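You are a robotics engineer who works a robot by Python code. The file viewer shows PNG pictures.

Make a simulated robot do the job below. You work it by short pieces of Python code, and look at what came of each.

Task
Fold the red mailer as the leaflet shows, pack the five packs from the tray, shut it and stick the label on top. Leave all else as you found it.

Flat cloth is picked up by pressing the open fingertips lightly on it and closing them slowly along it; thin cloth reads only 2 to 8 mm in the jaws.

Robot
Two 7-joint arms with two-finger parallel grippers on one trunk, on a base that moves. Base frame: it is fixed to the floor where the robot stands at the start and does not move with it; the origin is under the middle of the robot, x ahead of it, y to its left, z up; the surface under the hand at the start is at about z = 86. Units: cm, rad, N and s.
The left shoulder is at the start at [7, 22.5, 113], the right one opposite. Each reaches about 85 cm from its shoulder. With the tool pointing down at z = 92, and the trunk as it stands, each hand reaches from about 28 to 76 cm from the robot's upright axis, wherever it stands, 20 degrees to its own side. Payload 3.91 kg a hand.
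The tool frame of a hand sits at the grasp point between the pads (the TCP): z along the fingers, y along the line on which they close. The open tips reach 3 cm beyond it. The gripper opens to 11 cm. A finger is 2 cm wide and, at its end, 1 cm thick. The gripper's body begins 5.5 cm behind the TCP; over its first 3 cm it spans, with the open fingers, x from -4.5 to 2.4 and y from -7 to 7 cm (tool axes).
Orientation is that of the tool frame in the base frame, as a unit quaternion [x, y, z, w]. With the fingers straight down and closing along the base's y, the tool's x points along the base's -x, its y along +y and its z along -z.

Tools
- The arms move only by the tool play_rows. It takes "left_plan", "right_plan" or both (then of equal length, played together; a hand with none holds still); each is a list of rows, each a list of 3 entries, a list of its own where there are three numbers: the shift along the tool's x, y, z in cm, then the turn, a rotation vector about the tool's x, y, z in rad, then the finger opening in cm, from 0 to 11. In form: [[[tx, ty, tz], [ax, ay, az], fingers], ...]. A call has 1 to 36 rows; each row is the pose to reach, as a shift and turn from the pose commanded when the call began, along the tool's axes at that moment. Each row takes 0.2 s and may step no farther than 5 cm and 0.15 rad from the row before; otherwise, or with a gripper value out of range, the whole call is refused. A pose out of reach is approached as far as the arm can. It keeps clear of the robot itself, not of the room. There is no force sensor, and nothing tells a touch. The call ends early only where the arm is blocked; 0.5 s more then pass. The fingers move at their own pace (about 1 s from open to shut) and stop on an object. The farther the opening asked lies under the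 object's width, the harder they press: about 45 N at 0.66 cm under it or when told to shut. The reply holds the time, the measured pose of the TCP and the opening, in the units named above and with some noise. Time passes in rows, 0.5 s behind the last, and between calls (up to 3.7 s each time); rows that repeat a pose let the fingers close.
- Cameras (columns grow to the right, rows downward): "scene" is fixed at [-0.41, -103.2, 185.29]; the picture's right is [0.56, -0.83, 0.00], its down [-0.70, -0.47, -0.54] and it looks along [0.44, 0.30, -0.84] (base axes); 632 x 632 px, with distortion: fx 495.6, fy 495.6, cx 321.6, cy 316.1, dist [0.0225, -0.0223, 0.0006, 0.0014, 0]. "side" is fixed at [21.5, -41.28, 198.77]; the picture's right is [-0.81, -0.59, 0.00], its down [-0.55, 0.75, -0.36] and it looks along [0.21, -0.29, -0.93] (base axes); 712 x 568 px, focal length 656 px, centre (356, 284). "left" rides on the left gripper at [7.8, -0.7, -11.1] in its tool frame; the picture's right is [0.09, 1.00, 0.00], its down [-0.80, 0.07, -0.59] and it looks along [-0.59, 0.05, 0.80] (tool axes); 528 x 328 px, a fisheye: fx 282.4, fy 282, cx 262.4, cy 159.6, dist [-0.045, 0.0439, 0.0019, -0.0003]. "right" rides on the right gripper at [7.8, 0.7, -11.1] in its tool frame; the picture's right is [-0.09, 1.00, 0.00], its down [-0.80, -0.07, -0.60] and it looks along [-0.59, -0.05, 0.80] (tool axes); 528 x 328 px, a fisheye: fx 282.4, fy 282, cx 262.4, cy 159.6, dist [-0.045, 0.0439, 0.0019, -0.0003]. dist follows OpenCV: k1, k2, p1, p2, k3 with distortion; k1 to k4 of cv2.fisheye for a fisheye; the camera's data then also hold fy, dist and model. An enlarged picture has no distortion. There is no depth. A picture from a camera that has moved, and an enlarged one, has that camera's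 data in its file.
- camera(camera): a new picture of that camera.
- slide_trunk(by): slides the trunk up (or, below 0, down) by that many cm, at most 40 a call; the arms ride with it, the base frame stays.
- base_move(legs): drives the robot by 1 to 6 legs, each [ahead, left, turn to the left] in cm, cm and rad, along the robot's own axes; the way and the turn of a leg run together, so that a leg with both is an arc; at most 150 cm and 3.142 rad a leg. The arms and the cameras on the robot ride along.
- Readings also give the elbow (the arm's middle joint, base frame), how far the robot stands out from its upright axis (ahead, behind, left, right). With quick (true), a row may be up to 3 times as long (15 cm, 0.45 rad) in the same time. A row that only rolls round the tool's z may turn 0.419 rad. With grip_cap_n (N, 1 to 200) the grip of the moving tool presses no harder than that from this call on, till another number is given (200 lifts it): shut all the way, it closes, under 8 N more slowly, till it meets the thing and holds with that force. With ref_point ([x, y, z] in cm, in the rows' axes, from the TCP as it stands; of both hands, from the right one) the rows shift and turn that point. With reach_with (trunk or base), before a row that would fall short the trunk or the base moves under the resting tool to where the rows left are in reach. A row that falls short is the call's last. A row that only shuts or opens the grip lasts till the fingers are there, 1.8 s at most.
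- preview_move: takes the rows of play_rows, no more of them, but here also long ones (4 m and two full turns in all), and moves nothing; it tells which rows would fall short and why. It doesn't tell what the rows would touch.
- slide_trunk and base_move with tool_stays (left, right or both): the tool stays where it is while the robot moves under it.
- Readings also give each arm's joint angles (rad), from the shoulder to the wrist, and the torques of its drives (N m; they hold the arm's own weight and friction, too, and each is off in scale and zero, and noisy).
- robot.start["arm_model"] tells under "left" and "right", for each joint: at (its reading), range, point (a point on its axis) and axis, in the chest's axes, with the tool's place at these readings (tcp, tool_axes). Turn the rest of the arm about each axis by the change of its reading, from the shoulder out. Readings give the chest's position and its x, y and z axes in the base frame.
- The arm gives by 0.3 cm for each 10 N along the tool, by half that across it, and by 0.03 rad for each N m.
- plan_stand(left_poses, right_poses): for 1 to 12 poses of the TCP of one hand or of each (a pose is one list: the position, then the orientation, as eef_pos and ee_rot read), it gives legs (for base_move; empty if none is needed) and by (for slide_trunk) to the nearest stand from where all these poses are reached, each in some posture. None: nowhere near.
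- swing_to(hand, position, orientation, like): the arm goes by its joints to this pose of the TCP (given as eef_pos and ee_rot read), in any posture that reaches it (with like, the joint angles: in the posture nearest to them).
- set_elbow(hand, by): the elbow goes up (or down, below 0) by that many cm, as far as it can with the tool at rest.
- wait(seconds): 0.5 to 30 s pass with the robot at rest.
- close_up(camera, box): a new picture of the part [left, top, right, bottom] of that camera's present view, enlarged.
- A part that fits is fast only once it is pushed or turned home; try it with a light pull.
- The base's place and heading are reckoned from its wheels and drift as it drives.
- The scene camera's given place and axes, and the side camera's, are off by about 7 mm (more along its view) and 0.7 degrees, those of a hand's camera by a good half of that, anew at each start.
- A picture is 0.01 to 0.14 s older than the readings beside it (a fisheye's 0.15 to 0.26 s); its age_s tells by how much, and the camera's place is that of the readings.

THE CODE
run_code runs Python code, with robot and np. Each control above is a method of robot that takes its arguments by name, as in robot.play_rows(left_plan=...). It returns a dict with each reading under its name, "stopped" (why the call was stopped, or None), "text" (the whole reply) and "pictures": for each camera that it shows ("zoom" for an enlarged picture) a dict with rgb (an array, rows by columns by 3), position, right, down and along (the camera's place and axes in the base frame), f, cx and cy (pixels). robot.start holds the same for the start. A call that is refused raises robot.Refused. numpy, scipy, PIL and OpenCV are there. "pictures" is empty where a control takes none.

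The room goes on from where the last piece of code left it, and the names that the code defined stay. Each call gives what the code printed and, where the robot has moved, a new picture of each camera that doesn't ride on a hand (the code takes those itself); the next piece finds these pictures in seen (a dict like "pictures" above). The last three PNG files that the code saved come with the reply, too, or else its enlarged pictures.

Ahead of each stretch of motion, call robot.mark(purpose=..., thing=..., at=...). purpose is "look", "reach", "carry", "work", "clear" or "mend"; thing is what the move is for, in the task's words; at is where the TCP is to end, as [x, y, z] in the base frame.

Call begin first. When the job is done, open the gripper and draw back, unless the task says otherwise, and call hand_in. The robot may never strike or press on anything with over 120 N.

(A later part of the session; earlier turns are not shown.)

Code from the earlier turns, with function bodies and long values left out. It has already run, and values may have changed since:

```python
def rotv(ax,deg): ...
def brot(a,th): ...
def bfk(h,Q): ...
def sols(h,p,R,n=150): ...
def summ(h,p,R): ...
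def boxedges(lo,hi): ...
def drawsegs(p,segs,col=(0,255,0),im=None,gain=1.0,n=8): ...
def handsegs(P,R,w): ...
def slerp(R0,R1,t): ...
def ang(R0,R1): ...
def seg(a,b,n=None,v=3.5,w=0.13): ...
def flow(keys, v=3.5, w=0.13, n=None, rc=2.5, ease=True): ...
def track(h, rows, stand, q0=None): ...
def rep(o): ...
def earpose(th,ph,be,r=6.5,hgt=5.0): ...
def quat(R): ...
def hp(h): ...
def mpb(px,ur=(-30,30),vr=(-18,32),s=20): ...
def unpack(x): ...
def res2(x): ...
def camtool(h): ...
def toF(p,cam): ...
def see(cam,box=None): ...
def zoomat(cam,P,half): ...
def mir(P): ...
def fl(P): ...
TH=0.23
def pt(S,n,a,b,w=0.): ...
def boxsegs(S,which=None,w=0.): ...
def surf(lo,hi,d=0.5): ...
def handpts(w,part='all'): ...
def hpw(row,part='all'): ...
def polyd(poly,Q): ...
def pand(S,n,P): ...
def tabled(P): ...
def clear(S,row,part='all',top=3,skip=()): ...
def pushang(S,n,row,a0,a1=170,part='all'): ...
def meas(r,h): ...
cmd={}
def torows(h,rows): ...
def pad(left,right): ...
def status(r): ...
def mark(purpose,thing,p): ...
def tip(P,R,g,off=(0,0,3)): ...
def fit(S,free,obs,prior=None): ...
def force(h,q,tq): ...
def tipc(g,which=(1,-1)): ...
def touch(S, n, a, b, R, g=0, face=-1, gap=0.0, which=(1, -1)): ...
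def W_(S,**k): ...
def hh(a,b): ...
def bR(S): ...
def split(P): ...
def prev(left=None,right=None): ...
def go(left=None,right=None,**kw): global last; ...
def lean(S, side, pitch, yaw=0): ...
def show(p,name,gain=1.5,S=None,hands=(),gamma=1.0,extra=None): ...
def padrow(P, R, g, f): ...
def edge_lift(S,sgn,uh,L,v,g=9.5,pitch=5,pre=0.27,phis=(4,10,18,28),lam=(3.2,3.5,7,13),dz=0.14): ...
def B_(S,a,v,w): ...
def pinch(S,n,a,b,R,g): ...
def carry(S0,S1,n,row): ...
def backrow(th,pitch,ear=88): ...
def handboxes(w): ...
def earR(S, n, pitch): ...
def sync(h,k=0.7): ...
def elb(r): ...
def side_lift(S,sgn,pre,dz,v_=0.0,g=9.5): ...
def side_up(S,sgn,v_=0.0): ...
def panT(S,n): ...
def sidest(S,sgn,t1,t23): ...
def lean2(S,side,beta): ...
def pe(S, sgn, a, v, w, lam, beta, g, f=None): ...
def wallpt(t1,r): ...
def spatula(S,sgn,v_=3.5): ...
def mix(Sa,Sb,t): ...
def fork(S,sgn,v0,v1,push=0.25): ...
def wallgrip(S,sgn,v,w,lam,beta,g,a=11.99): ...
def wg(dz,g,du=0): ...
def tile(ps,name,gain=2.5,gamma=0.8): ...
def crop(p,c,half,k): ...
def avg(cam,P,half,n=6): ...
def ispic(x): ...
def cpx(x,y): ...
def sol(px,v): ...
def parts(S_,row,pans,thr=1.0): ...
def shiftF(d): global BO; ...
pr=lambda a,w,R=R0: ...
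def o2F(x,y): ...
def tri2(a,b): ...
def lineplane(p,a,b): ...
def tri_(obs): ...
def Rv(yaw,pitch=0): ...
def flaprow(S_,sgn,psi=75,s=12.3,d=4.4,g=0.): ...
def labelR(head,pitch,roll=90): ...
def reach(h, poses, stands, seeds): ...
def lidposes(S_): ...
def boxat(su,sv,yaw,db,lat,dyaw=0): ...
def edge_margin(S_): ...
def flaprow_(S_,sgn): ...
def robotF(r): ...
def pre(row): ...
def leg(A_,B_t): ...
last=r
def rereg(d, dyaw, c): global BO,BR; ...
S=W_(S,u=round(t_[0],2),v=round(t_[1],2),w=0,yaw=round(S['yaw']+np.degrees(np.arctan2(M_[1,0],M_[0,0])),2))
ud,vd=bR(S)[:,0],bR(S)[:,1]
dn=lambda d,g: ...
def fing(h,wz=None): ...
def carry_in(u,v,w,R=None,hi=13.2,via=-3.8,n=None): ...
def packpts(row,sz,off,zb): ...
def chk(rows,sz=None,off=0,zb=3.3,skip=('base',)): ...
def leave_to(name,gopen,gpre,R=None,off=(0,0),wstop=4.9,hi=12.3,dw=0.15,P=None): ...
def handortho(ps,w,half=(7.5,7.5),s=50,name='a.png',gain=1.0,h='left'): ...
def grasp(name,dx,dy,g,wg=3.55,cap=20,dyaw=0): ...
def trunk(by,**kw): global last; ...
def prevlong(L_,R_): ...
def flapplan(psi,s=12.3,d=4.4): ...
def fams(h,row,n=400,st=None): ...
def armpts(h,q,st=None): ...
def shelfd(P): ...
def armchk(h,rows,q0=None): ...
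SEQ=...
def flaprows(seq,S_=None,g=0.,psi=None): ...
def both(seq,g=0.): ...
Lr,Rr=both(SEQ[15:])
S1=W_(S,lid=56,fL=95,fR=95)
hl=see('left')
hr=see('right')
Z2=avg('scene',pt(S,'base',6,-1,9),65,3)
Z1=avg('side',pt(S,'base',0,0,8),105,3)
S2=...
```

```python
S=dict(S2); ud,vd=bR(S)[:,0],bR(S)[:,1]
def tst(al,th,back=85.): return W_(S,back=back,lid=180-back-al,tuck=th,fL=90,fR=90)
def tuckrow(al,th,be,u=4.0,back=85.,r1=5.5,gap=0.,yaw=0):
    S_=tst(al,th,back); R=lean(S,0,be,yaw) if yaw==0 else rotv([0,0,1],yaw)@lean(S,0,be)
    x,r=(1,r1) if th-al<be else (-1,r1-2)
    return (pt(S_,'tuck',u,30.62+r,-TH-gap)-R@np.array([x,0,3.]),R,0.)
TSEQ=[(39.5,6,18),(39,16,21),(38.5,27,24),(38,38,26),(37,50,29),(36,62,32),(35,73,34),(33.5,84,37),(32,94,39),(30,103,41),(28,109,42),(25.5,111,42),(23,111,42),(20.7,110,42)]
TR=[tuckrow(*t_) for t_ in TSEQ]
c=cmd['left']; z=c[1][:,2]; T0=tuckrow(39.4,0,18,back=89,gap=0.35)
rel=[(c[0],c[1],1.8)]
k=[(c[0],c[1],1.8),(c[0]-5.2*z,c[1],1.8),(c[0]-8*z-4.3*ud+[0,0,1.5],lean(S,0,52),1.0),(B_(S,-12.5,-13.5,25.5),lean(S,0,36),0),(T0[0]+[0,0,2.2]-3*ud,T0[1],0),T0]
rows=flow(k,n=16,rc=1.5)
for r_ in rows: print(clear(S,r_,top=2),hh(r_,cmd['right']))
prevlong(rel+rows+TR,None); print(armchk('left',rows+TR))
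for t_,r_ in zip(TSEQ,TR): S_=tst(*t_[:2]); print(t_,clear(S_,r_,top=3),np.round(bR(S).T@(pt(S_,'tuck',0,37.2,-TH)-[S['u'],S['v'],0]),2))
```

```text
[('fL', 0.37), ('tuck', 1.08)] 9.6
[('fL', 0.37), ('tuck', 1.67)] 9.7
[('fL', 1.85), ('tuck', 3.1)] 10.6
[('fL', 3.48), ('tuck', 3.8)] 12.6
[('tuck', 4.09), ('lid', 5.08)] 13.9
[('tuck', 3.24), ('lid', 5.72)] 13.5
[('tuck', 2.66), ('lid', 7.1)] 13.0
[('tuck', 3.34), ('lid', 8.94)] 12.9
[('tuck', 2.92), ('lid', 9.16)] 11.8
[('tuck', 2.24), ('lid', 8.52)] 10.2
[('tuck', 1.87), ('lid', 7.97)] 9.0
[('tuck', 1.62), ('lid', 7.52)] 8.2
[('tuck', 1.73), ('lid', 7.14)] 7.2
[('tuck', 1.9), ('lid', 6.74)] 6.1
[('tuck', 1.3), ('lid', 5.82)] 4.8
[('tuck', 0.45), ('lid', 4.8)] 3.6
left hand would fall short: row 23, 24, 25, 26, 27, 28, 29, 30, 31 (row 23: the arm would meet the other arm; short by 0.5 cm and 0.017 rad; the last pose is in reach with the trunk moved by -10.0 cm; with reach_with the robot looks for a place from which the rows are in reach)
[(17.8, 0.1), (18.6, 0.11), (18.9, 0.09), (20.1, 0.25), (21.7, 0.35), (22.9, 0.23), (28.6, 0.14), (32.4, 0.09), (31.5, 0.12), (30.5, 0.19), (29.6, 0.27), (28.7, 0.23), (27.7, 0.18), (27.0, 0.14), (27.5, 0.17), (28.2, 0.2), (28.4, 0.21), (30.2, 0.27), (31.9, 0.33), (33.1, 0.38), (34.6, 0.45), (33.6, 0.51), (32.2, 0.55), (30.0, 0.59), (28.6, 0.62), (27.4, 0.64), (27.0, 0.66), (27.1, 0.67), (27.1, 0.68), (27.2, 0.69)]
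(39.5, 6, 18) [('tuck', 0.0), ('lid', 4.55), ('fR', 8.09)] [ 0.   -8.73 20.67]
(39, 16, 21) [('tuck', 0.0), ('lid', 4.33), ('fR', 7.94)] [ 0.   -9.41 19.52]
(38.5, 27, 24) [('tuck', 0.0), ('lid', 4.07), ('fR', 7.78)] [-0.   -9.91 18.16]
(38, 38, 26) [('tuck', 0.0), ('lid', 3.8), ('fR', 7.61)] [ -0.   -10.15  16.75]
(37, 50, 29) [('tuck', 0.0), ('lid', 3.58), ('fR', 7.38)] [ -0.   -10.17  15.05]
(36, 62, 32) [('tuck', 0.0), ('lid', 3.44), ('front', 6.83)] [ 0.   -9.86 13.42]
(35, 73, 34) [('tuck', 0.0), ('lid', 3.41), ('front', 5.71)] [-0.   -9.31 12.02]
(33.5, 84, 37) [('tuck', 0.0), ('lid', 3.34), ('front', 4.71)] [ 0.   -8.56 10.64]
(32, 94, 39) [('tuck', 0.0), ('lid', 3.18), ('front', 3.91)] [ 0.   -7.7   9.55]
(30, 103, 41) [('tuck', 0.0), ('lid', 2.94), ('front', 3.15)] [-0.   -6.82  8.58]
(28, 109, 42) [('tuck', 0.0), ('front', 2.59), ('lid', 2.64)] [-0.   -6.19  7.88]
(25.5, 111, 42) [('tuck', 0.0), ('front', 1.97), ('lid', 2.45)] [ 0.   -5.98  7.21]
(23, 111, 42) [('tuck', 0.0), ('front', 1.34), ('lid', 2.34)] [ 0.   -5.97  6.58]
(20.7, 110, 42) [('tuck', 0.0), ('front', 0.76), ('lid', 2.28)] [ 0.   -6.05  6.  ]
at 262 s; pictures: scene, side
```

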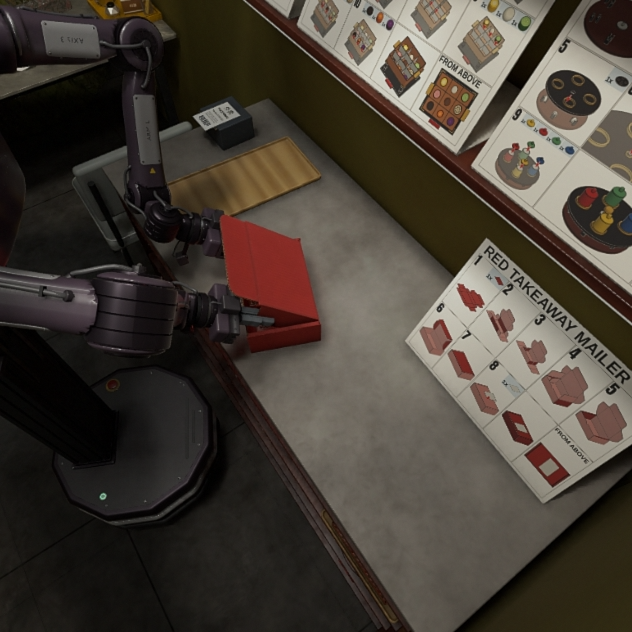

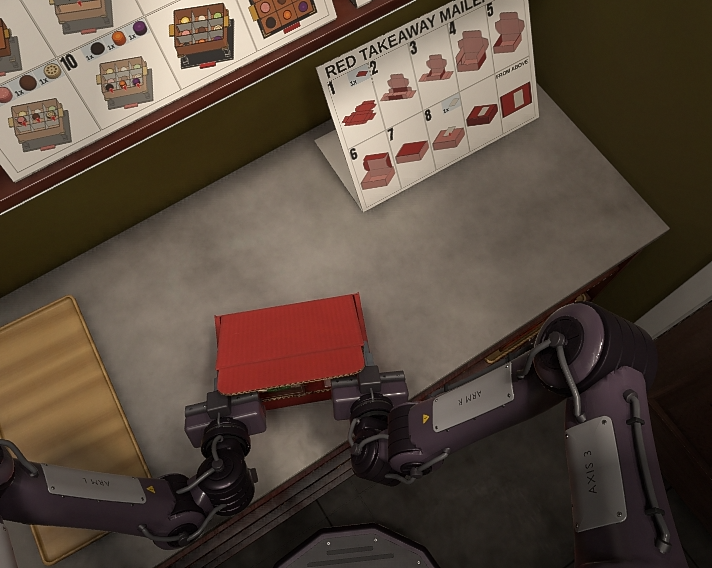

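```python
mark('clear','left side flap of the lid',rel[0][0]); go(rel,None)
mark('reach','front flap of the lid',rows[-1][0]); go(rows,None)
c=cmd['right']; z=c[1][:,2]
RS=lean2(S,-45,2)
STOP=(B_(S,5.3,8.8+1.0,3.2)-RS@[0,0,3.],RS,0.)
k=[(c[0],c[1],1.8),(c[0]-5.0*z,c[1],1.8),(c[0]-6.0*z+5.5*ud,lean2(S,-12,52),1.0),(B_(S,20.5,-1,12.5),lean2(S,-30,25),0),(B_(S,18.5,10.5,12.5),lean2(S,-43,5),0),(STOP[0]-RS[:,2]*5.5+0.9*vd,RS,0),(STOP[0]+0.8*vd,RS,0)]
rowsR=flow(k,n=17,rc=1.5)+[(STOP[0]+0.3*vd,RS,0),STOP]
S3=tst(40,0)
for r_ in rowsR: print(clear(S3,r_,top=2),hh(r_,cmd['left']))
prevlong(None,[(c[0],c[1],1.8)]+rowsR); print(armchk('right',rowsR))
hl=see('left'); show(hl,'a.png',1.0,S=S)
```

```text
t 262.4 stopped None
  left at [-17.57   8.94  11.22] err [-0.24  0.02 -0.3 ] rot [ 0.   0.1 -0.3] g 1.85 q [1.2, 0.54, -2.53, 1.76, 0.96, -1.22, 1.62] tq [12.6, 0.1, 4.9, 2.9, 1.5, -0.2, -0.0]
  right at [-0.12 -4.42 11.54] err [-0.22 -0.06  0.04] rot [-0.4  0.1  0.3] g 0.23 q [1.41, 0.22, -2.53, 1.73, 0.01, -1.29, 2.54] tq [11.4, -1.0, 4.8, 0.7, 0.8, -0.8, 0.1]
t 268.5 stopped None
  left at [-7.33 -3.03 23.84] err [-0.16 -0.09 -0.12] rot [ 0.2 -0.  -0.3] g 0.0 q [0.21, 0.03, -0.64, 1.91, -0.25, -1.82, 0.94] tq [9.8, -4.0, 1.5, 8.3, 0.2, 0.2, -0.1]
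  right at [-0.15 -4.4  11.53] err [-0.25 -0.05  0.03] rot [-0.5  0.   0.2] g 0.23 q [1.41, 0.22, -2.53, 1.73, 0.01, -1.29, 2.54] tq [12.0, -0.8, 4.2, 0.7, 0.8, -0.7, 0.1]
[('fR', 0.1), ('tuck', 1.81)] 3.6
[('fR', 1.54), ('tuck', 2.87)] 4.0
[('fR', 2.22), ('tuck', 4.12)] 5.3
[('fR', 3.71), ('tuck', 4.54)] 6.6
[('tuck', 3.73), ('fR', 3.93)] 6.3
[('tuck', 3.93), ('fR', 4.34)] 7.2
[('tuck', 4.72), ('fR', 5.21)] 9.1
[('wR', 5.84), ('tuck', 5.84)] 10.8
[('wR', 6.0), ('sR', 6.05)] 12.3
[('wR', 5.5), ('sR', 5.52)] 13.5
[('wR', 5.1), ('sR', 5.1)] 15.7
[('wR', 4.8), ('sR', 4.9)] 17.4
[('wR', 2.93), ('back', 3.07)] 16.9
[('back', 0.9), ('eBR', 1.09)] 15.1
[('back', 0.67), ('lid', 0.78)] 13.5
[('back', 0.59), ('lid', 0.64)] 12.8
[('wR', 0.37), ('sR', 0.52)] 12.6
[('back', 0.05), ('lid', 0.09)] 12.4
[('back', 0.0), ('lid', 0.0)] 12.2
right hand would fall short: row 4, 5, 6, 7, 8, 16, 17, 18, 19, 20 (row 4: joint 3, 7 at its end (1 is at the shoulder); short by 1.4 cm and 0.052 rad; the last pose is in reach with the trunk moved by -15.0 cm; with reach_with the robot looks for a place from which the rows are in reach)
[(42.0, 0.02), (41.4, 0.02), (47.4, 0.02), (47.8, 0.13), (46.1, 0.34), (43.9, 0.52), (41.7, 0.66), (39.5, 0.74), (36.7, 0.82), (32.9, 0.89), (29.0, 0.8), (25.1, 0.45), (25.0, 0.21), (26.0, 0.09), (26.4, -0.9), (27.4, -1.8), (28.3, -2.7), (28.6, -2.4), (28.7, -2.1)]
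at 269 s; pictures: scene, side, a.png
```

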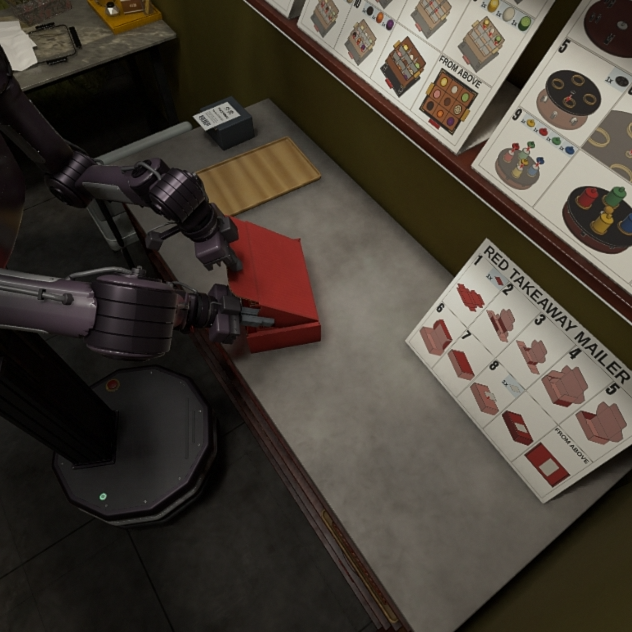

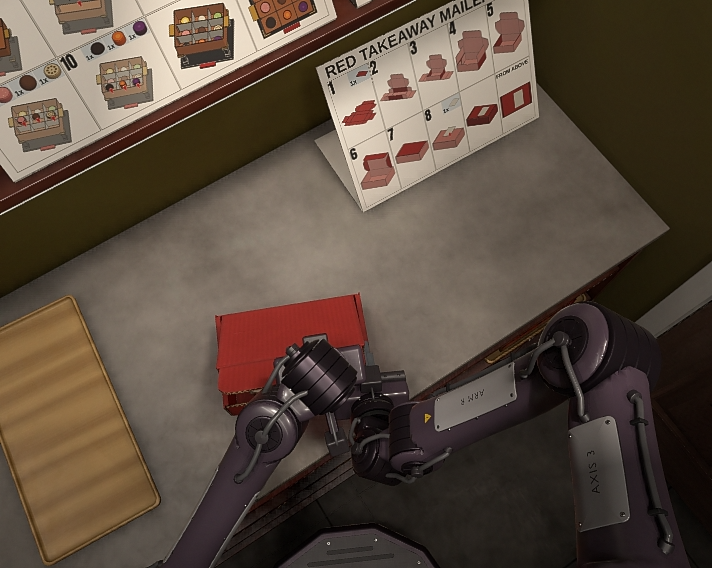

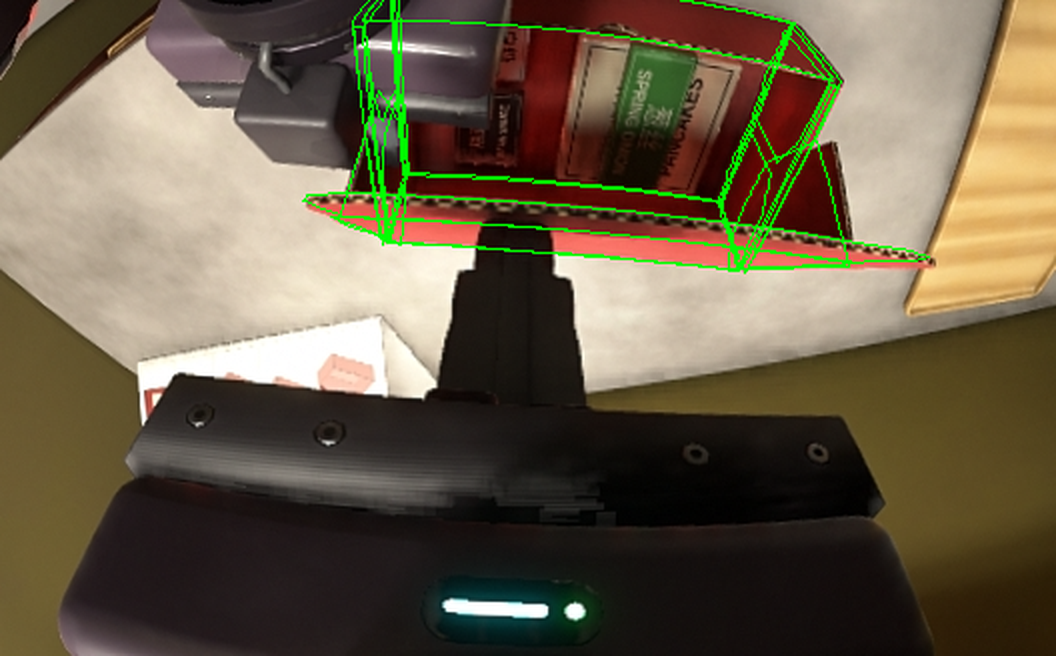

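```python
hz=see('left',[340,20,460,140]); show(hz,'a.png',2.2,gamma=0.8); show(hz,'b.png',2.2,S=W_(S,fL=88),gamma=0.8)
Z1=avg('side',pt(S,'base',-11,0,9),45,3); show(Z1,'c.png',1.5,S=W_(S,fL=88))
```

```text
at 269 s; pictures: a.png, b.png, c.png
```

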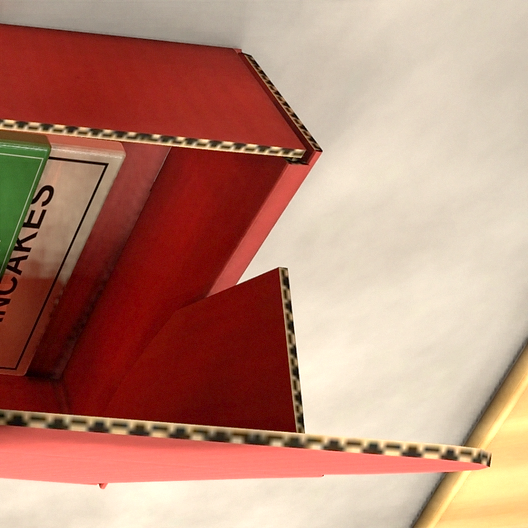

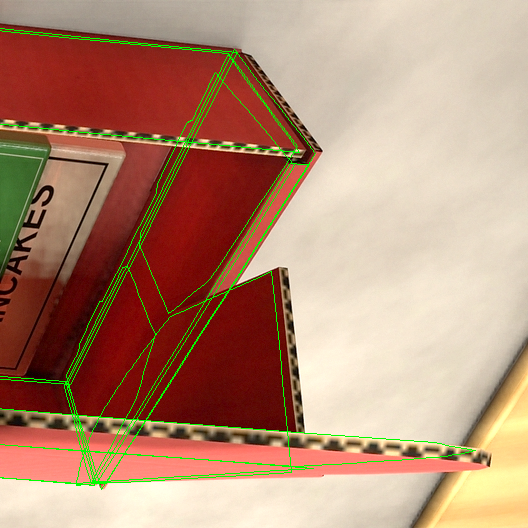

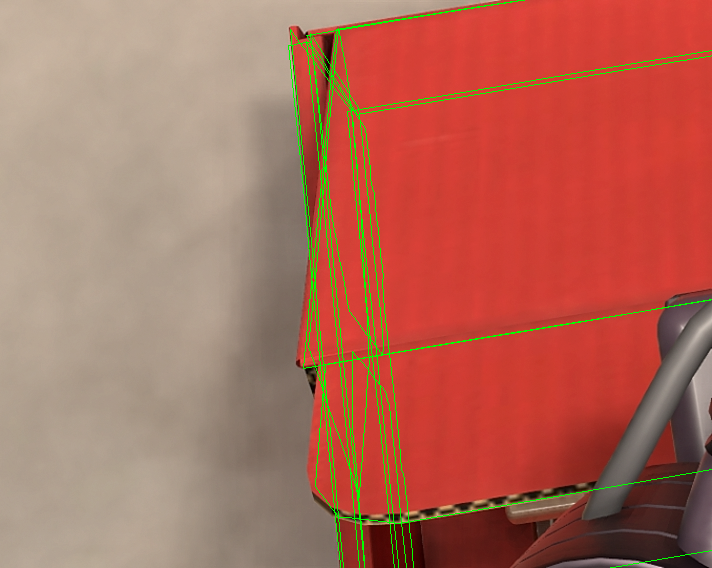

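```python
def stoprow(ln,be,uc,vs=8.8,dep=2.2):
    # closed fingers hooked over the back wall's top edge: their near side touches it at u=uc, dep cm from the tip
    R=lean2(S,-ln,be); return (B_(S,uc,vs,7.15)-R@np.array([1.0,0,3.-dep]),R,0.)
for ln,be,uc in ((45,2,8),(45,12,8),(45,18,7),(35,18,7),(25,18,7),(35,24,7),(55,15,8)):
    r_=stoprow(ln,be,uc); print(ln,be,uc,clear(tst(40,0),r_,top=3,skip=('back',),part='body'),clear(tst(40,0),r_,top=2,skip=('back','lid'))); fams('right',r_,250)
print('now'); fams('right',cmd['right'],250)
```

```text
45 2 8 [('lid', 2.61), ('fR', 2.64), ('sR', 2.9)] [('fR', 0.65), ('eBR', 1.45)]
  none
45 12 8 [('fR', 1.4), ('lid', 1.75), ('sR', 2.52)] [('fR', 0.41), ('sR', 1.2)]
  n 39 best [ 1.09  0.17 -1.82  0.51 -0.44  0.65  2.21] 0.47 elbow [  4. -29.  43.] | low [ 1.1  0.1 -1.6  0.3 -0.7  0.6  1.9] 42 | high [ 1.1  0.2 -1.8  0.5 -0.4  0.7  2.2] 43
  n 5 best [ 1.15  0.19 -2.08  0.58 -0.15  0.68  2.52] 0.48 elbow [  5. -29.  44.] | low [ 1.1  0.2 -2.1  0.6 -0.1  0.7  2.5] 44 | high [ 1.2  0.2 -2.3  0.6  0.1  0.7  2.8] 44
  n 16 best [ 1.04 -0.21  1.43  0.22  0.74 -0.89 -1.31] 0.19 elbow [ -2. -24.  42.] | low [ 0.9 -0.3  1.1  0.5  0.5 -1.1 -1. ] 40 | high [ 1.1 -0.1  1.5  0.1  0.7 -0.8 -1.3] 42
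  n 37 best [ 0.77 -0.14  0.59  0.38 -0.63 -1.03  0.23] 0.26 elbow [ -4. -28.  36.] | low [ 0.7 -0.2  0.7  0.5 -0.4 -1.2 -0. ] 36 | high [ 0.9 -0.   0.4  0.1 -0.7 -0.8  0.4] 40
45 18 7 [('fR', 0.0), ('lid', 0.38), ('sR', 1.5)] [('fR', 0.0), ('sR', 1.5)]
  n 98 best [ 1.08  0.27 -1.79  0.73 -0.31  0.46  2.27] 0.67 elbow [  6. -31.  42.] | low [ 0.6 -0.2  0.6  0.6 -0.7 -1.   0.3] 34 | high [ 1.2  0.2 -2.5  0.7  0.3  0.5  2.9] 46
  n 7 best [ 1.16 -0.17  2.37  0.36  0.95 -0.27 -2.08] 0.2 elbow [ -1. -24.  43.] | low [ 1.2 -0.2  2.4  0.4  0.9 -0.3 -2.1] 43 | high [ 1.2 -0.1  2.5  0.4  0.9 -0.1 -2.2] 44
  n 11 best [ 1.1  -0.33  1.78  0.47  0.86 -0.72 -1.67] 0.07 elbow [ -5. -22.  43.] | low [ 1.1 -0.4  1.6  0.5  0.8 -0.9 -1.5] 42 | high [ 1.1 -0.3  1.8  0.5  0.9 -0.7 -1.7] 43
35 18 7 [('lid', 0.0), ('fR', 0.0), ('tuck', 0.75)] [('fR', 0.0), ('tuck', 0.75)]
  n 111 best [ 1.08  0.26 -1.65  0.77 -0.54  0.23  2.1 ] 0.66 elbow [  6. -31.  43.] | low [ 0.6 -0.2  0.3  0.8 -0.6 -1.   0.4] 33 | high [ 1.3  0.2 -2.5  0.8  0.   0.4  2.8] 48
  n 3 best [ 1.23 -0.38  2.12  0.61  0.88 -0.36 -1.97] 0.02 elbow [ -6. -21.  46.] | low [ 1.2 -0.4  2.1  0.6  0.9 -0.4 -2. ] 46 | high [ 1.2 -0.4  2.1  0.6  0.9 -0.4 -2. ] 46
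  n 9 best [ 1.31 -0.28  2.52  0.64  0.83 -0.11 -2.25] 0.05 elbow [ -3. -21.  48.] | low [ 1.3 -0.3  2.5  0.6  0.8 -0.1 -2.3] 48 | high [ 1.3 -0.3  2.5  0.6  0.8 -0.1 -2.3] 48
25 18 7 [('lid', 0.0), ('fR', 0.0), ('tuck', 0.0)] [('fR', 0.0), ('tuck', 0.0)]
  n 8 best [ 1.39 -0.38  2.55  0.76  0.7   0.   -2.29] 0.02 elbow [ -5. -19.  50.] | low [ 1.4 -0.4  2.5  0.8  0.7  0.  -2.3] 50 | high [ 1.4 -0.4  2.5  0.8  0.7  0.  -2.3] 50
  n 121 best [ 1.1   0.22 -1.61  0.78 -0.67  0.03  2.06] 0.62 elbow [  5. -30.  43.] | low [ 0.5 -0.2  0.1  0.9 -0.4 -1.   0.4] 32 | high [ 1.4  0.1 -2.4  0.9 -0.2  0.3  2.8] 50
35 24 7 [('lid', 0.0), ('fR', 0.0), ('tuck', 0.74)] [('fR', 0.0), ('tuck', 0.74)]
  n 9 best [ 1.37 -0.36  2.52  0.82  0.74 -0.26 -2.28] 0.04 elbow [ -5. -20.  49.] | low [ 1.4 -0.4  2.5  0.8  0.7 -0.3 -2.3] 49 | high [ 1.4 -0.4  2.5  0.8  0.7 -0.3 -2.3] 49
  n 106 best [ 1.04  0.33 -1.64  0.91 -0.42  0.1   2.13] 0.74 elbow [  7. -33.  42.] | low [ 0.5 -0.2  0.1  0.9 -0.6 -0.8  0.6] 31 | high [ 1.3  0.2 -2.4  1.   0.   0.2  2.8] 48
55 15 8 [('fR', 1.49), ('lid', 1.52), ('wR', 1.88)] [('fR', 0.0), ('sR', 0.59)]
  n 56 best [ 1.04  0.2  -1.98  0.49  0.01  0.78  2.54] 0.46 elbow [  4. -30.  41.] | low [ 1.   0.1 -1.6  0.3 -0.5  0.8  2. ] 40 | high [ 1.   0.2 -2.1  0.5  0.1  0.8  2.6] 41
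  n 39 best [ 0.98 -0.2   1.45  0.26  0.55 -1.06 -1.19] 0.21 elbow [ -2. -25.  40.] | low [ 0.9 -0.3  1.3  0.4  0.3 -1.2 -0.9] 39 | high [ 1.  -0.1  1.5  0.1  0.6 -1.  -1.2] 40
  n 25 best [ 0.8  -0.14  0.93  0.29 -0.52 -1.08 -0.06] 0.26 elbow [ -3. -28.  37.] | low [ 0.8 -0.2  1.   0.4 -0.4 -1.2 -0.2] 36 | high [ 0.9 -0.   0.8  0.1 -0.6 -0.9  0. ] 38
now
  n 98 best [ 0.07  0.38 -1.02  1.65  0.77 -0.58  0.46] 0.7 elbow [ -7. -51.  28.] | low [-0.2  0.1 -0.6  1.7  0.5 -0.4  0.1] 27 | high [ 1.4  0.2 -2.5  1.7 -0.1 -1.3  2.6] 51
at 269 s; pictures: none, as the robot has not moved
```

```python
STOP=stoprow(47,12,7.8,vs=8.85); RS=STOP[1]; c=cmd['right']; z=c[1][:,2]
def rpath(p1,l1,y1,p2,l2,y2):
    Y=lambda y,R: rotv([0,0,1],y)@R
    k=[(c[0],c[1],1.8),(c[0]-4.6*z,lean2(S,-2,58),1.8),(c[0]-5.0*z+5.0*ud,Y(y1,lean2(S,-l1,p1)),1.0),(B_(S,20.5,-3,12.5),Y(y2,lean2(S,-l2,p2)),0),(B_(S,17.5,9,12.0),lean2(S,-43,15),0),(STOP[0]-RS[:,2]*4.0+1.2*vd,RS,0),(STOP[0]+0.9*vd,RS,0)]
    return flow(k,n=18,rc=1.5)+[(STOP[0]+0.35*vd,RS,0),STOP]
for args in ((48,0,0,26,15,0),(48,0,-8,26,15,-8),(45,0,8,26,20,8)):
    rowsR=rpath(*args); print(args,[clear(S3,r_,top=1)[0] for r_ in rowsR],min(hh(r_,cmd['left']) for r_ in rowsR)); prevlong(None,[(c[0],c[1],1.8)]+rowsR)
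```

```text
(48, 0, 0, 26, 15, 0) [('fR', 0.09), ('fR', 0.84), ('fR', 1.45), ('fR', 2.64), ('tuck', 2.51), ('tuck', 2.15), ('tuck', 3.22), ('tuck', 4.63), ('tuck', 5.33), ('lid', 4.96), ('wR', 4.82), ('wR', 4.26), ('sR', 3.85), ('wR', 2.87), ('back', 1.31), ('lid', 1.03), ('lid', 0.77), ('back', 0.58), ('lid', 0.06), ('back', 0.0)] 3.5
every row is in reach
(48, 0, -8, 26, 15, -8) [('fR', 0.09), ('fR', 0.95), ('fR', 1.37), ('fR', 2.58), ('tuck', 2.0), ('tuck', 1.56), ('tuck', 2.84), ('tuck', 4.16), ('tuck', 4.74), ('lid', 4.5), ('wR', 4.88), ('wR', 4.32), ('sR', 3.89), ('wR', 3.1), ('back', 1.46), ('lid', 1.03), ('lid', 0.77), ('back', 0.58), ('lid', 0.06), ('back', 0.0)] 2.9
every row is in reach
(45, 0, 8, 26, 20, 8) [('fR', 0.09), ('fR', 0.87), ('fR', 1.43), ('fR', 1.82), ('fR', 2.88), ('tuck', 2.85), ('tuck', 2.93), ('tuck', 4.26), ('tuck', 5.8), ('wR', 5.86), ('wR', 5.09), ('wR', 4.44), ('sR', 3.92), ('wR', 2.99), ('back', 1.35), ('lid', 1.03), ('lid', 0.77), ('back', 0.58), ('lid', 0.06), ('back', 0.0)] 3.6
every row is in reach
at 269 s; pictures: scene, side
```

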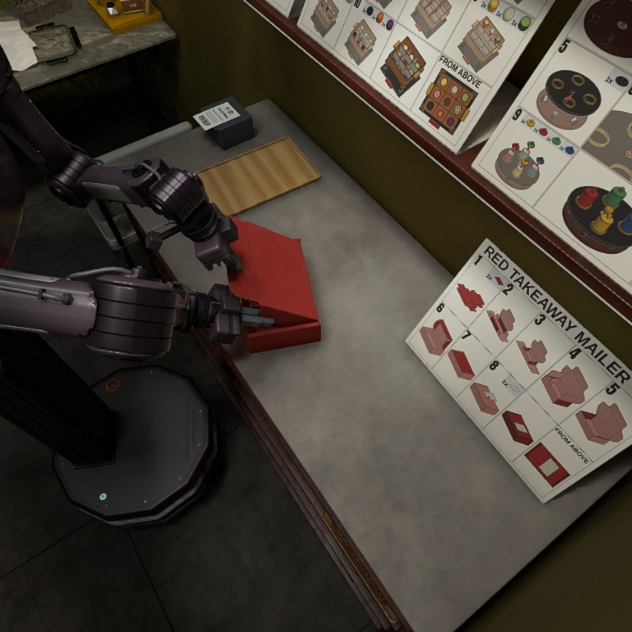

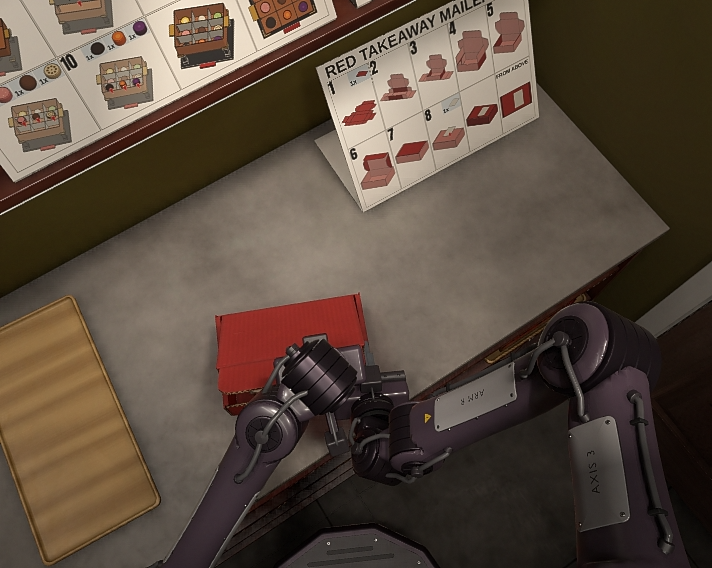

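```python
rowsR=rpath(45,0,8,26,20,8)
T1_=tuckrow(40,0,18,u=4.5,back=86,r1=5.2,gap=0.15); cL=cmd['left']
mark('clear','right side flap of the lid',c[0])
go([(0.5*(cL[0]+T1_[0]),cL[1],0),T1_,T1_,T1_],[(c[0],c[1],0.0),(c[0],c[1],1.8),(c[0],c[1],1.8),(c[0],c[1],1.8)])
Z2=zoomat('scene',pt(S,'base',6,-1,9),65); show(Z2,'a.png',1.9,S=tst(40,0,87),gamma=0.8)
hl=see('left'); show(hl,'b.png',1.2,S=tst(40,0,87))
```

```text
t 270.3 stopped None
  left at [-6.5  -2.94 23.66] err [-0.1 -0.2 -0.1] rot [ 0.2 -0.  -0.3] g 0.0 q [0.23, 0.02, -0.65, 1.88, -0.25, -1.81, 0.94] tq [10.0, -4.7, 1.0, 7.8, 0.3, 0.0, -0.0]
  right at [-0.12 -4.42 11.41] err [-0.22 -0.06 -0.09] rot [-0.4  0.1 -0.3] g 1.85 q [1.4, 0.22, -2.51, 1.72, -0.0, -1.3, 2.53] tq [11.4, -0.8, 5.0, 0.8, 0.7, -0.6, 0.0]
at 270 s; pictures: scene, side, a.png, b.png
```

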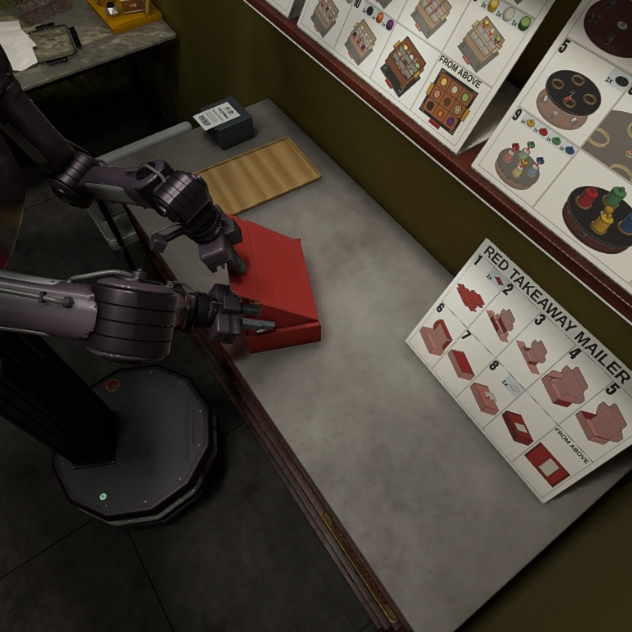

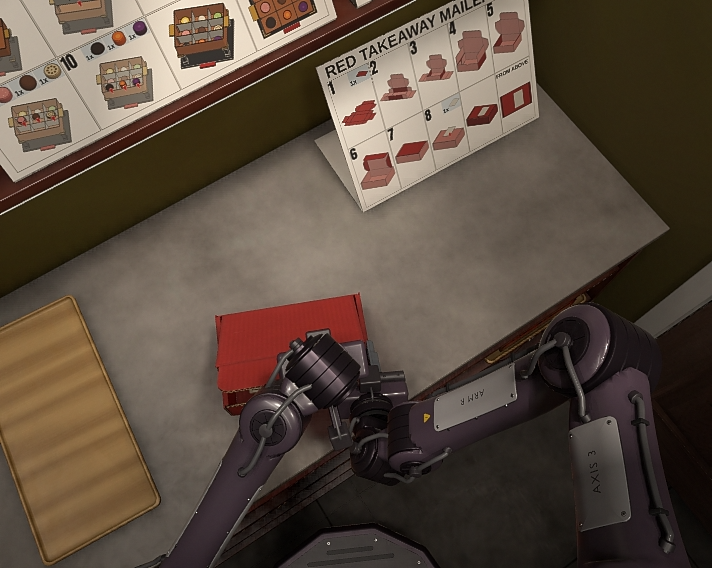

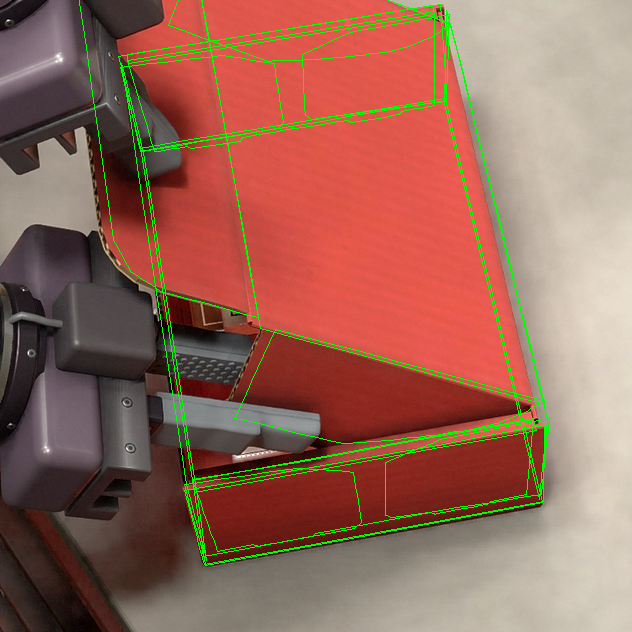

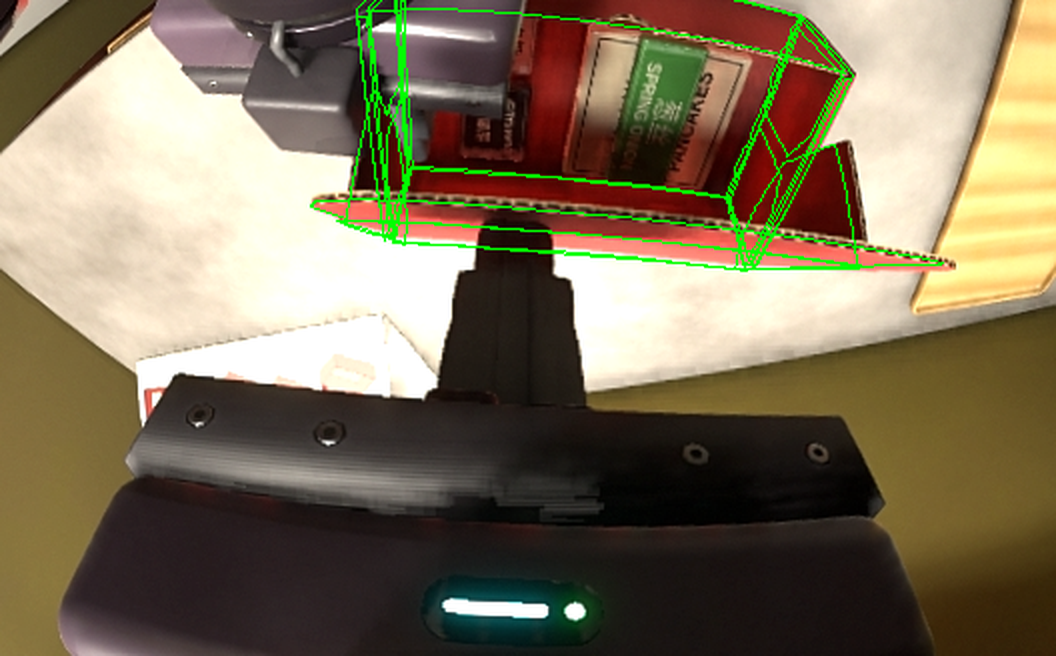

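```python
STOP=stoprow(47,12,7.8,vs=8.15); RS=STOP[1]; c=cmd['right']; z=c[1][:,2]
rowsR=rpath(45,0,8,26,20,8); S3=tst(40,2,90)
print([clear(S3,r_,top=1)[0] for r_ in rowsR],min(hh(r_,cmd['left']) for r_ in rowsR)); prev(None,rowsR)
mark('reach','back wall of the mailer: steady it',rowsR[-1][0]); go(None,rowsR)
TSEQ=[(39.5,8,18),(39,17,21),(38.5,27,24),(38,38,26),(37,50,29),(36,62,32),(35,74,34),(34,86,37),(32.5,97,39),(31,107,41),(29,114,43),(26,116,43),(23,116,43),(20.7,114,43)]
TR=[tuckrow(*t_,u=4.5+min(1,i/3)*1.3,back=90,r1=5.6) for i,t_ in enumerate(TSEQ)]
prev(TR,None); print([hh(r_,cmd['right']) for r_ in TR])
Z1=zoomat('side',pt(S,'base',0,0,8),105); show(Z1,'b.png',1.4,S=S3)
hr=see('right'); show(hr,'a.png',1.2,S=S3)
```

```text
[('fR', 0.09), ('fR', 0.37), ('fR', 0.83), ('fR', 1.28), ('fR', 2.59), ('tuck', 2.28), ('tuck', 2.68), ('tuck', 4.26), ('tuck', 5.8), ('wR', 5.86), ('wR', 5.09), ('wR', 4.44), ('sR', 3.92), ('wR', 2.96), ('wR', 1.34), ('back', 1.01), ('lid', 0.7), ('back', 0.51), ('back', 0.0), ('back', 0.0)] 3.3
20 rows: every row is in reach
t 275.3 stopped None
  left at [-6.48 -2.96 23.65] err [-0.08 -0.21 -0.11] rot [ 0.2 -0.  -0.3] g 0.0 q [0.22, 0.01, -0.63, 1.87, -0.31, -1.81, 0.98] tq [10.1, -4.6, 1.0, 7.9, 0.3, 0.0, -0.1]
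  right at [6.45 7.71 7.73] err [-0.11  0.08 -0.09] rot [-0.   0.1  0.1] g 0.01 q [1.11, 0.25, -1.9, 0.67, -0.29, 0.62, 2.34] tq [15.9, -0.8, 4.7, -0.4, 1.1, 0.4, 0.1]
14 rows: every row is in reach
[10.2, 9.6, 9.0, 8.4, 8.0, 7.7, 7.5, 7.3, 7.3, 7.3, 7.2, 7.4, 7.8, 8.0]
at 275 s; pictures: scene, side, b.png, a.png
```

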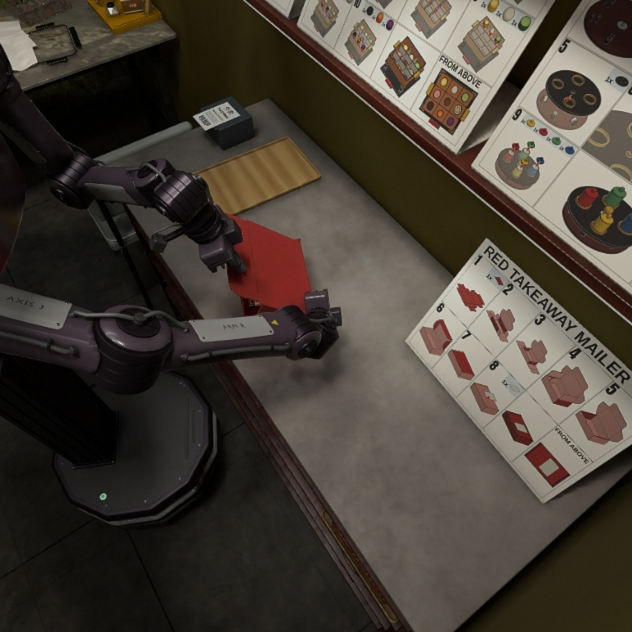

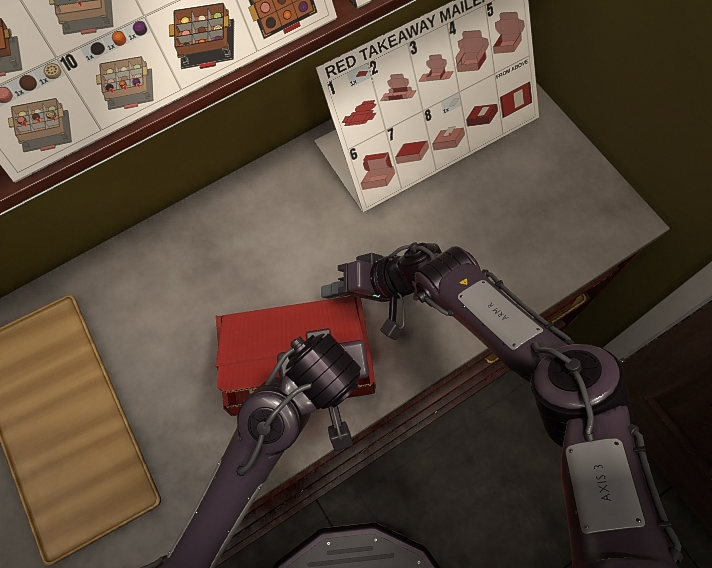

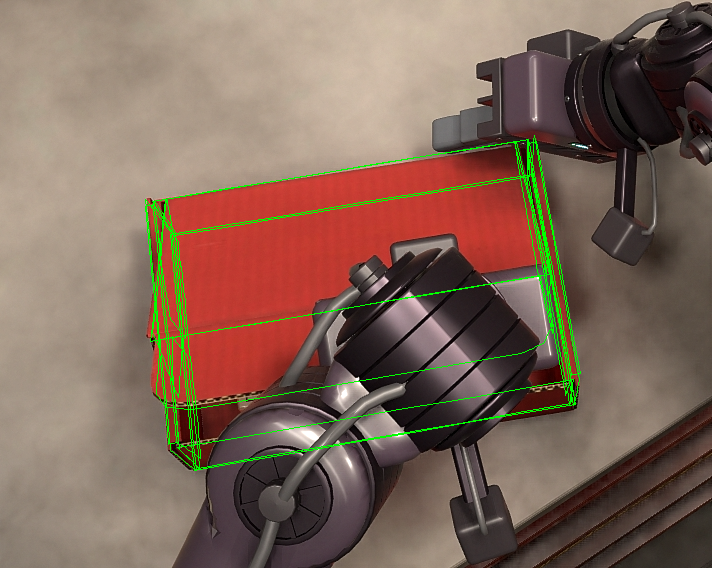

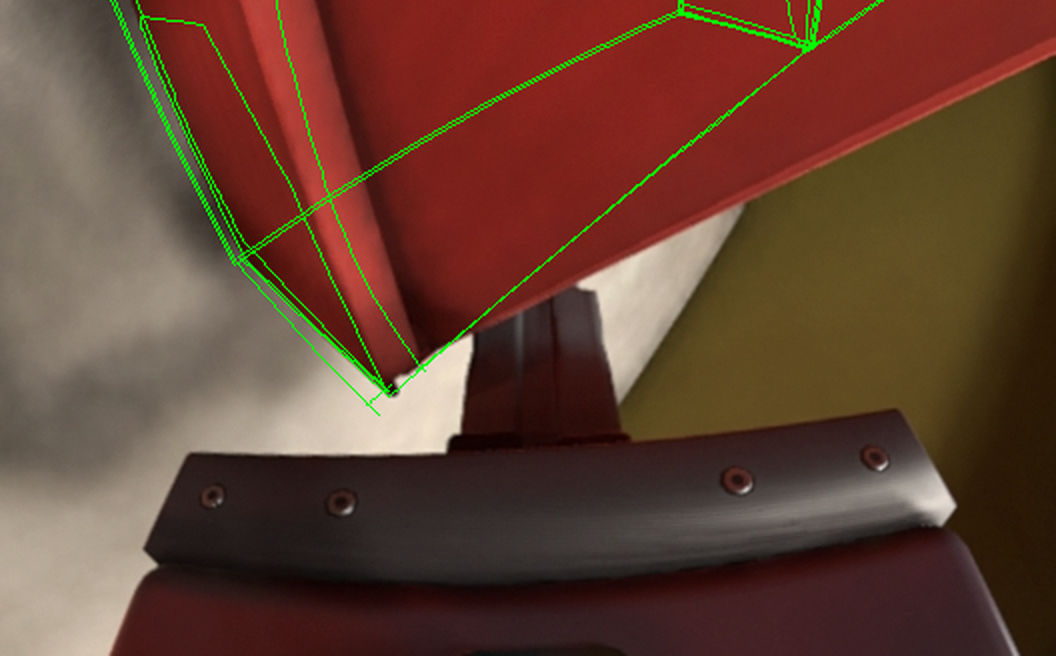

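```python
S=W_(S,yaw=S['yaw']-0.5,u=S['u']-0.12*vd[0],v=S['v']-0.12*vd[1]); ud,vd=bR(S)[:,0],bR(S)[:,1]
TR=[tuckrow(*t_,u=4.5+min(1,i/2)*0.9,back=90,r1=5.6) for i,t_ in enumerate(TSEQ)]
mark('work','front flap of the lid: fold it in',TR[10][0]); go(TR[:11],None)
S3=tst(29,110,90)
hl=see('left'); show(hl,'a.png',1.3,S=S3); show(hl,'b.png',1.6,gamma=0.8)
Z1=zoomat('side',pt(S,'base',0,0,8),105); show(Z1,'c.png',1.4,S=S3)
```

```text
t 278.0 stopped None
  left at [-7.14 -4.75 12.5 ] err [-0.31 -0.09 -0.06] rot [ 0.3 -0.3 -0.3] g 0.0 q [0.81, 0.41, -1.73, 1.76, 0.03, -1.38, 1.73] tq [11.6, -1.9, 6.0, 5.3, 1.0, -0.2, -0.0]
  right at [6.41 7.71 7.75] err [-0.15  0.09 -0.07] rot [-0.   0.1  0.1] g 0.01 q [1.11, 0.25, -1.9, 0.68, -0.29, 0.62, 2.33] tq [15.9, -0.5, 4.9, -0.1, 1.2, 0.4, 0.1]
at 278 s; pictures: scene, side, a.png, b.png, c.png
```

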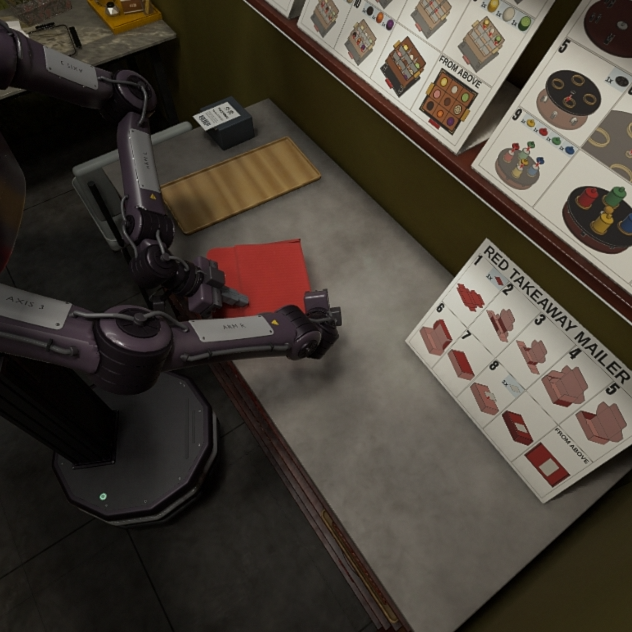

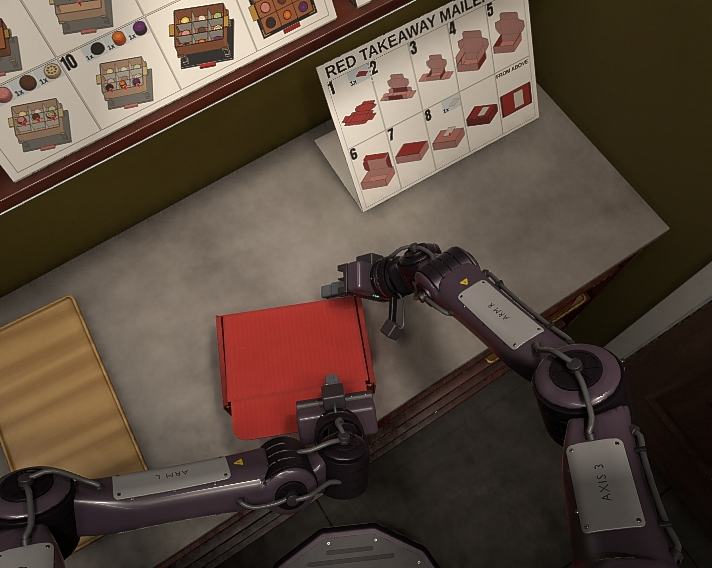

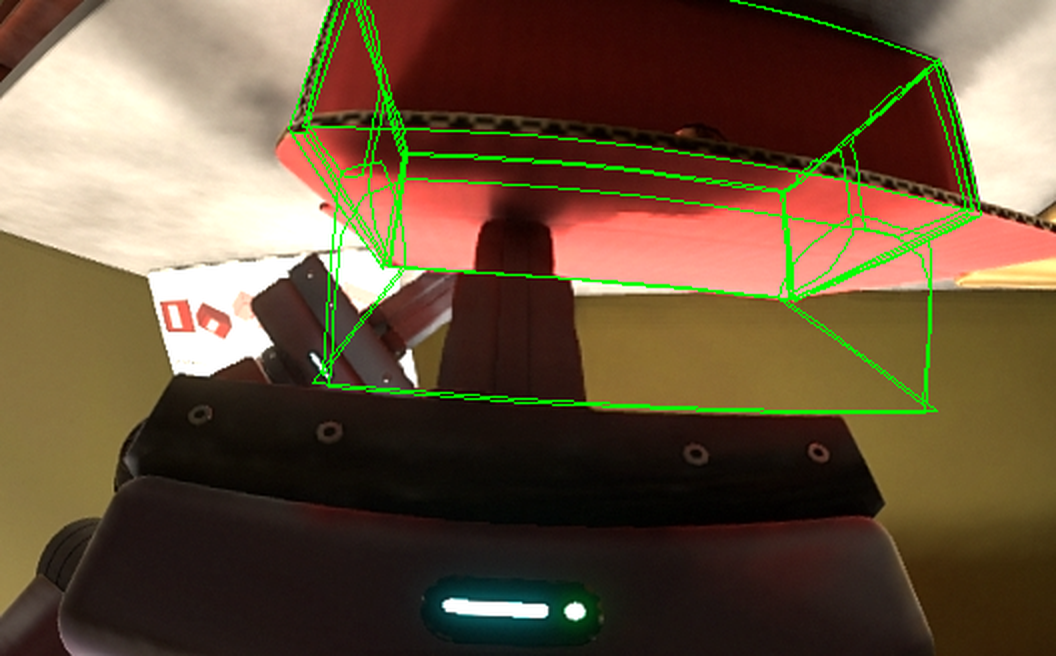

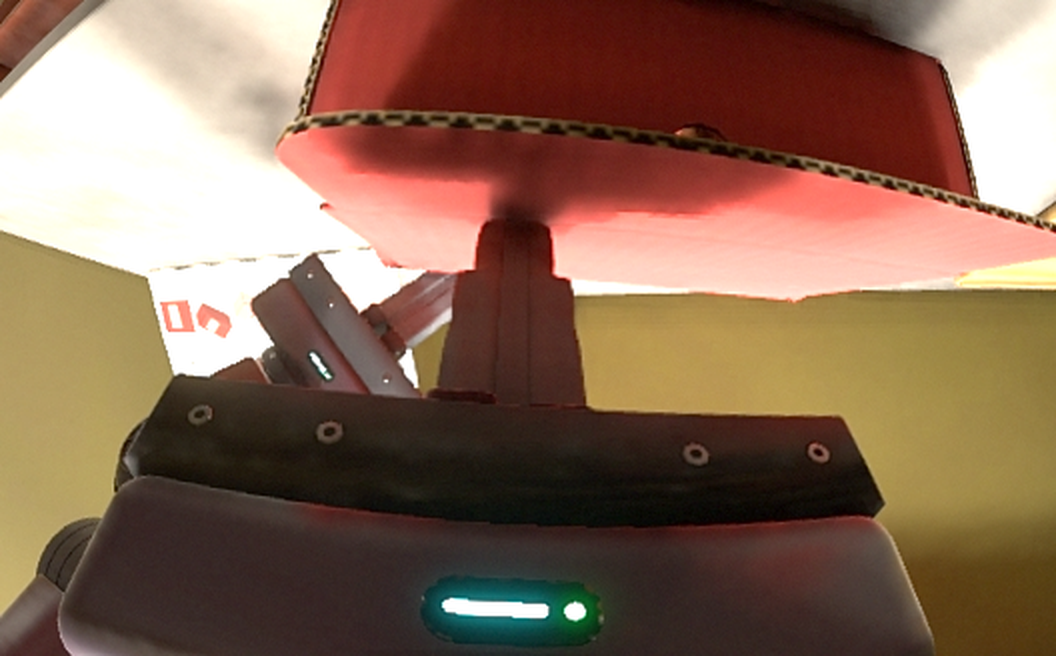

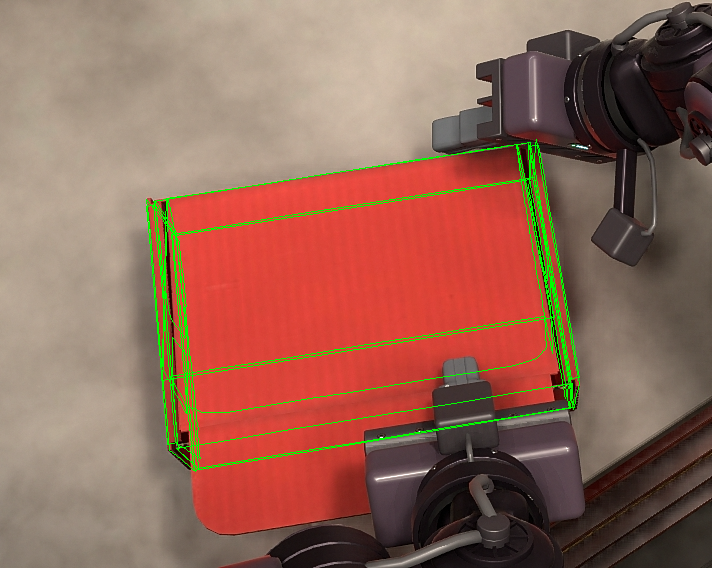

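```python
Zs=avg('side',pt(S,'base',-8,-9,9),45,3); Zc=avg('scene',pt(S,'base',-8,-8,9),40,3); hl=see('left')
S3=tst(8,6,90); show(Zs,'a.png',1.4,S=S3); show(Zc,'b.png',1.8,S=S3); show(hl,'c.png',1.3,S=S3)
m=meas(last,'left'); tob_=lambda P: bR(S).T@(np.asarray(P)-[S['u'],S['v'],0]); print(np.round(tob_(m[0]+m[1]@[1,0,3]),2))
```

```text
[ 5.22 -7.68  9.64]
at 278 s; pictures: a.png, b.png, c.png
```

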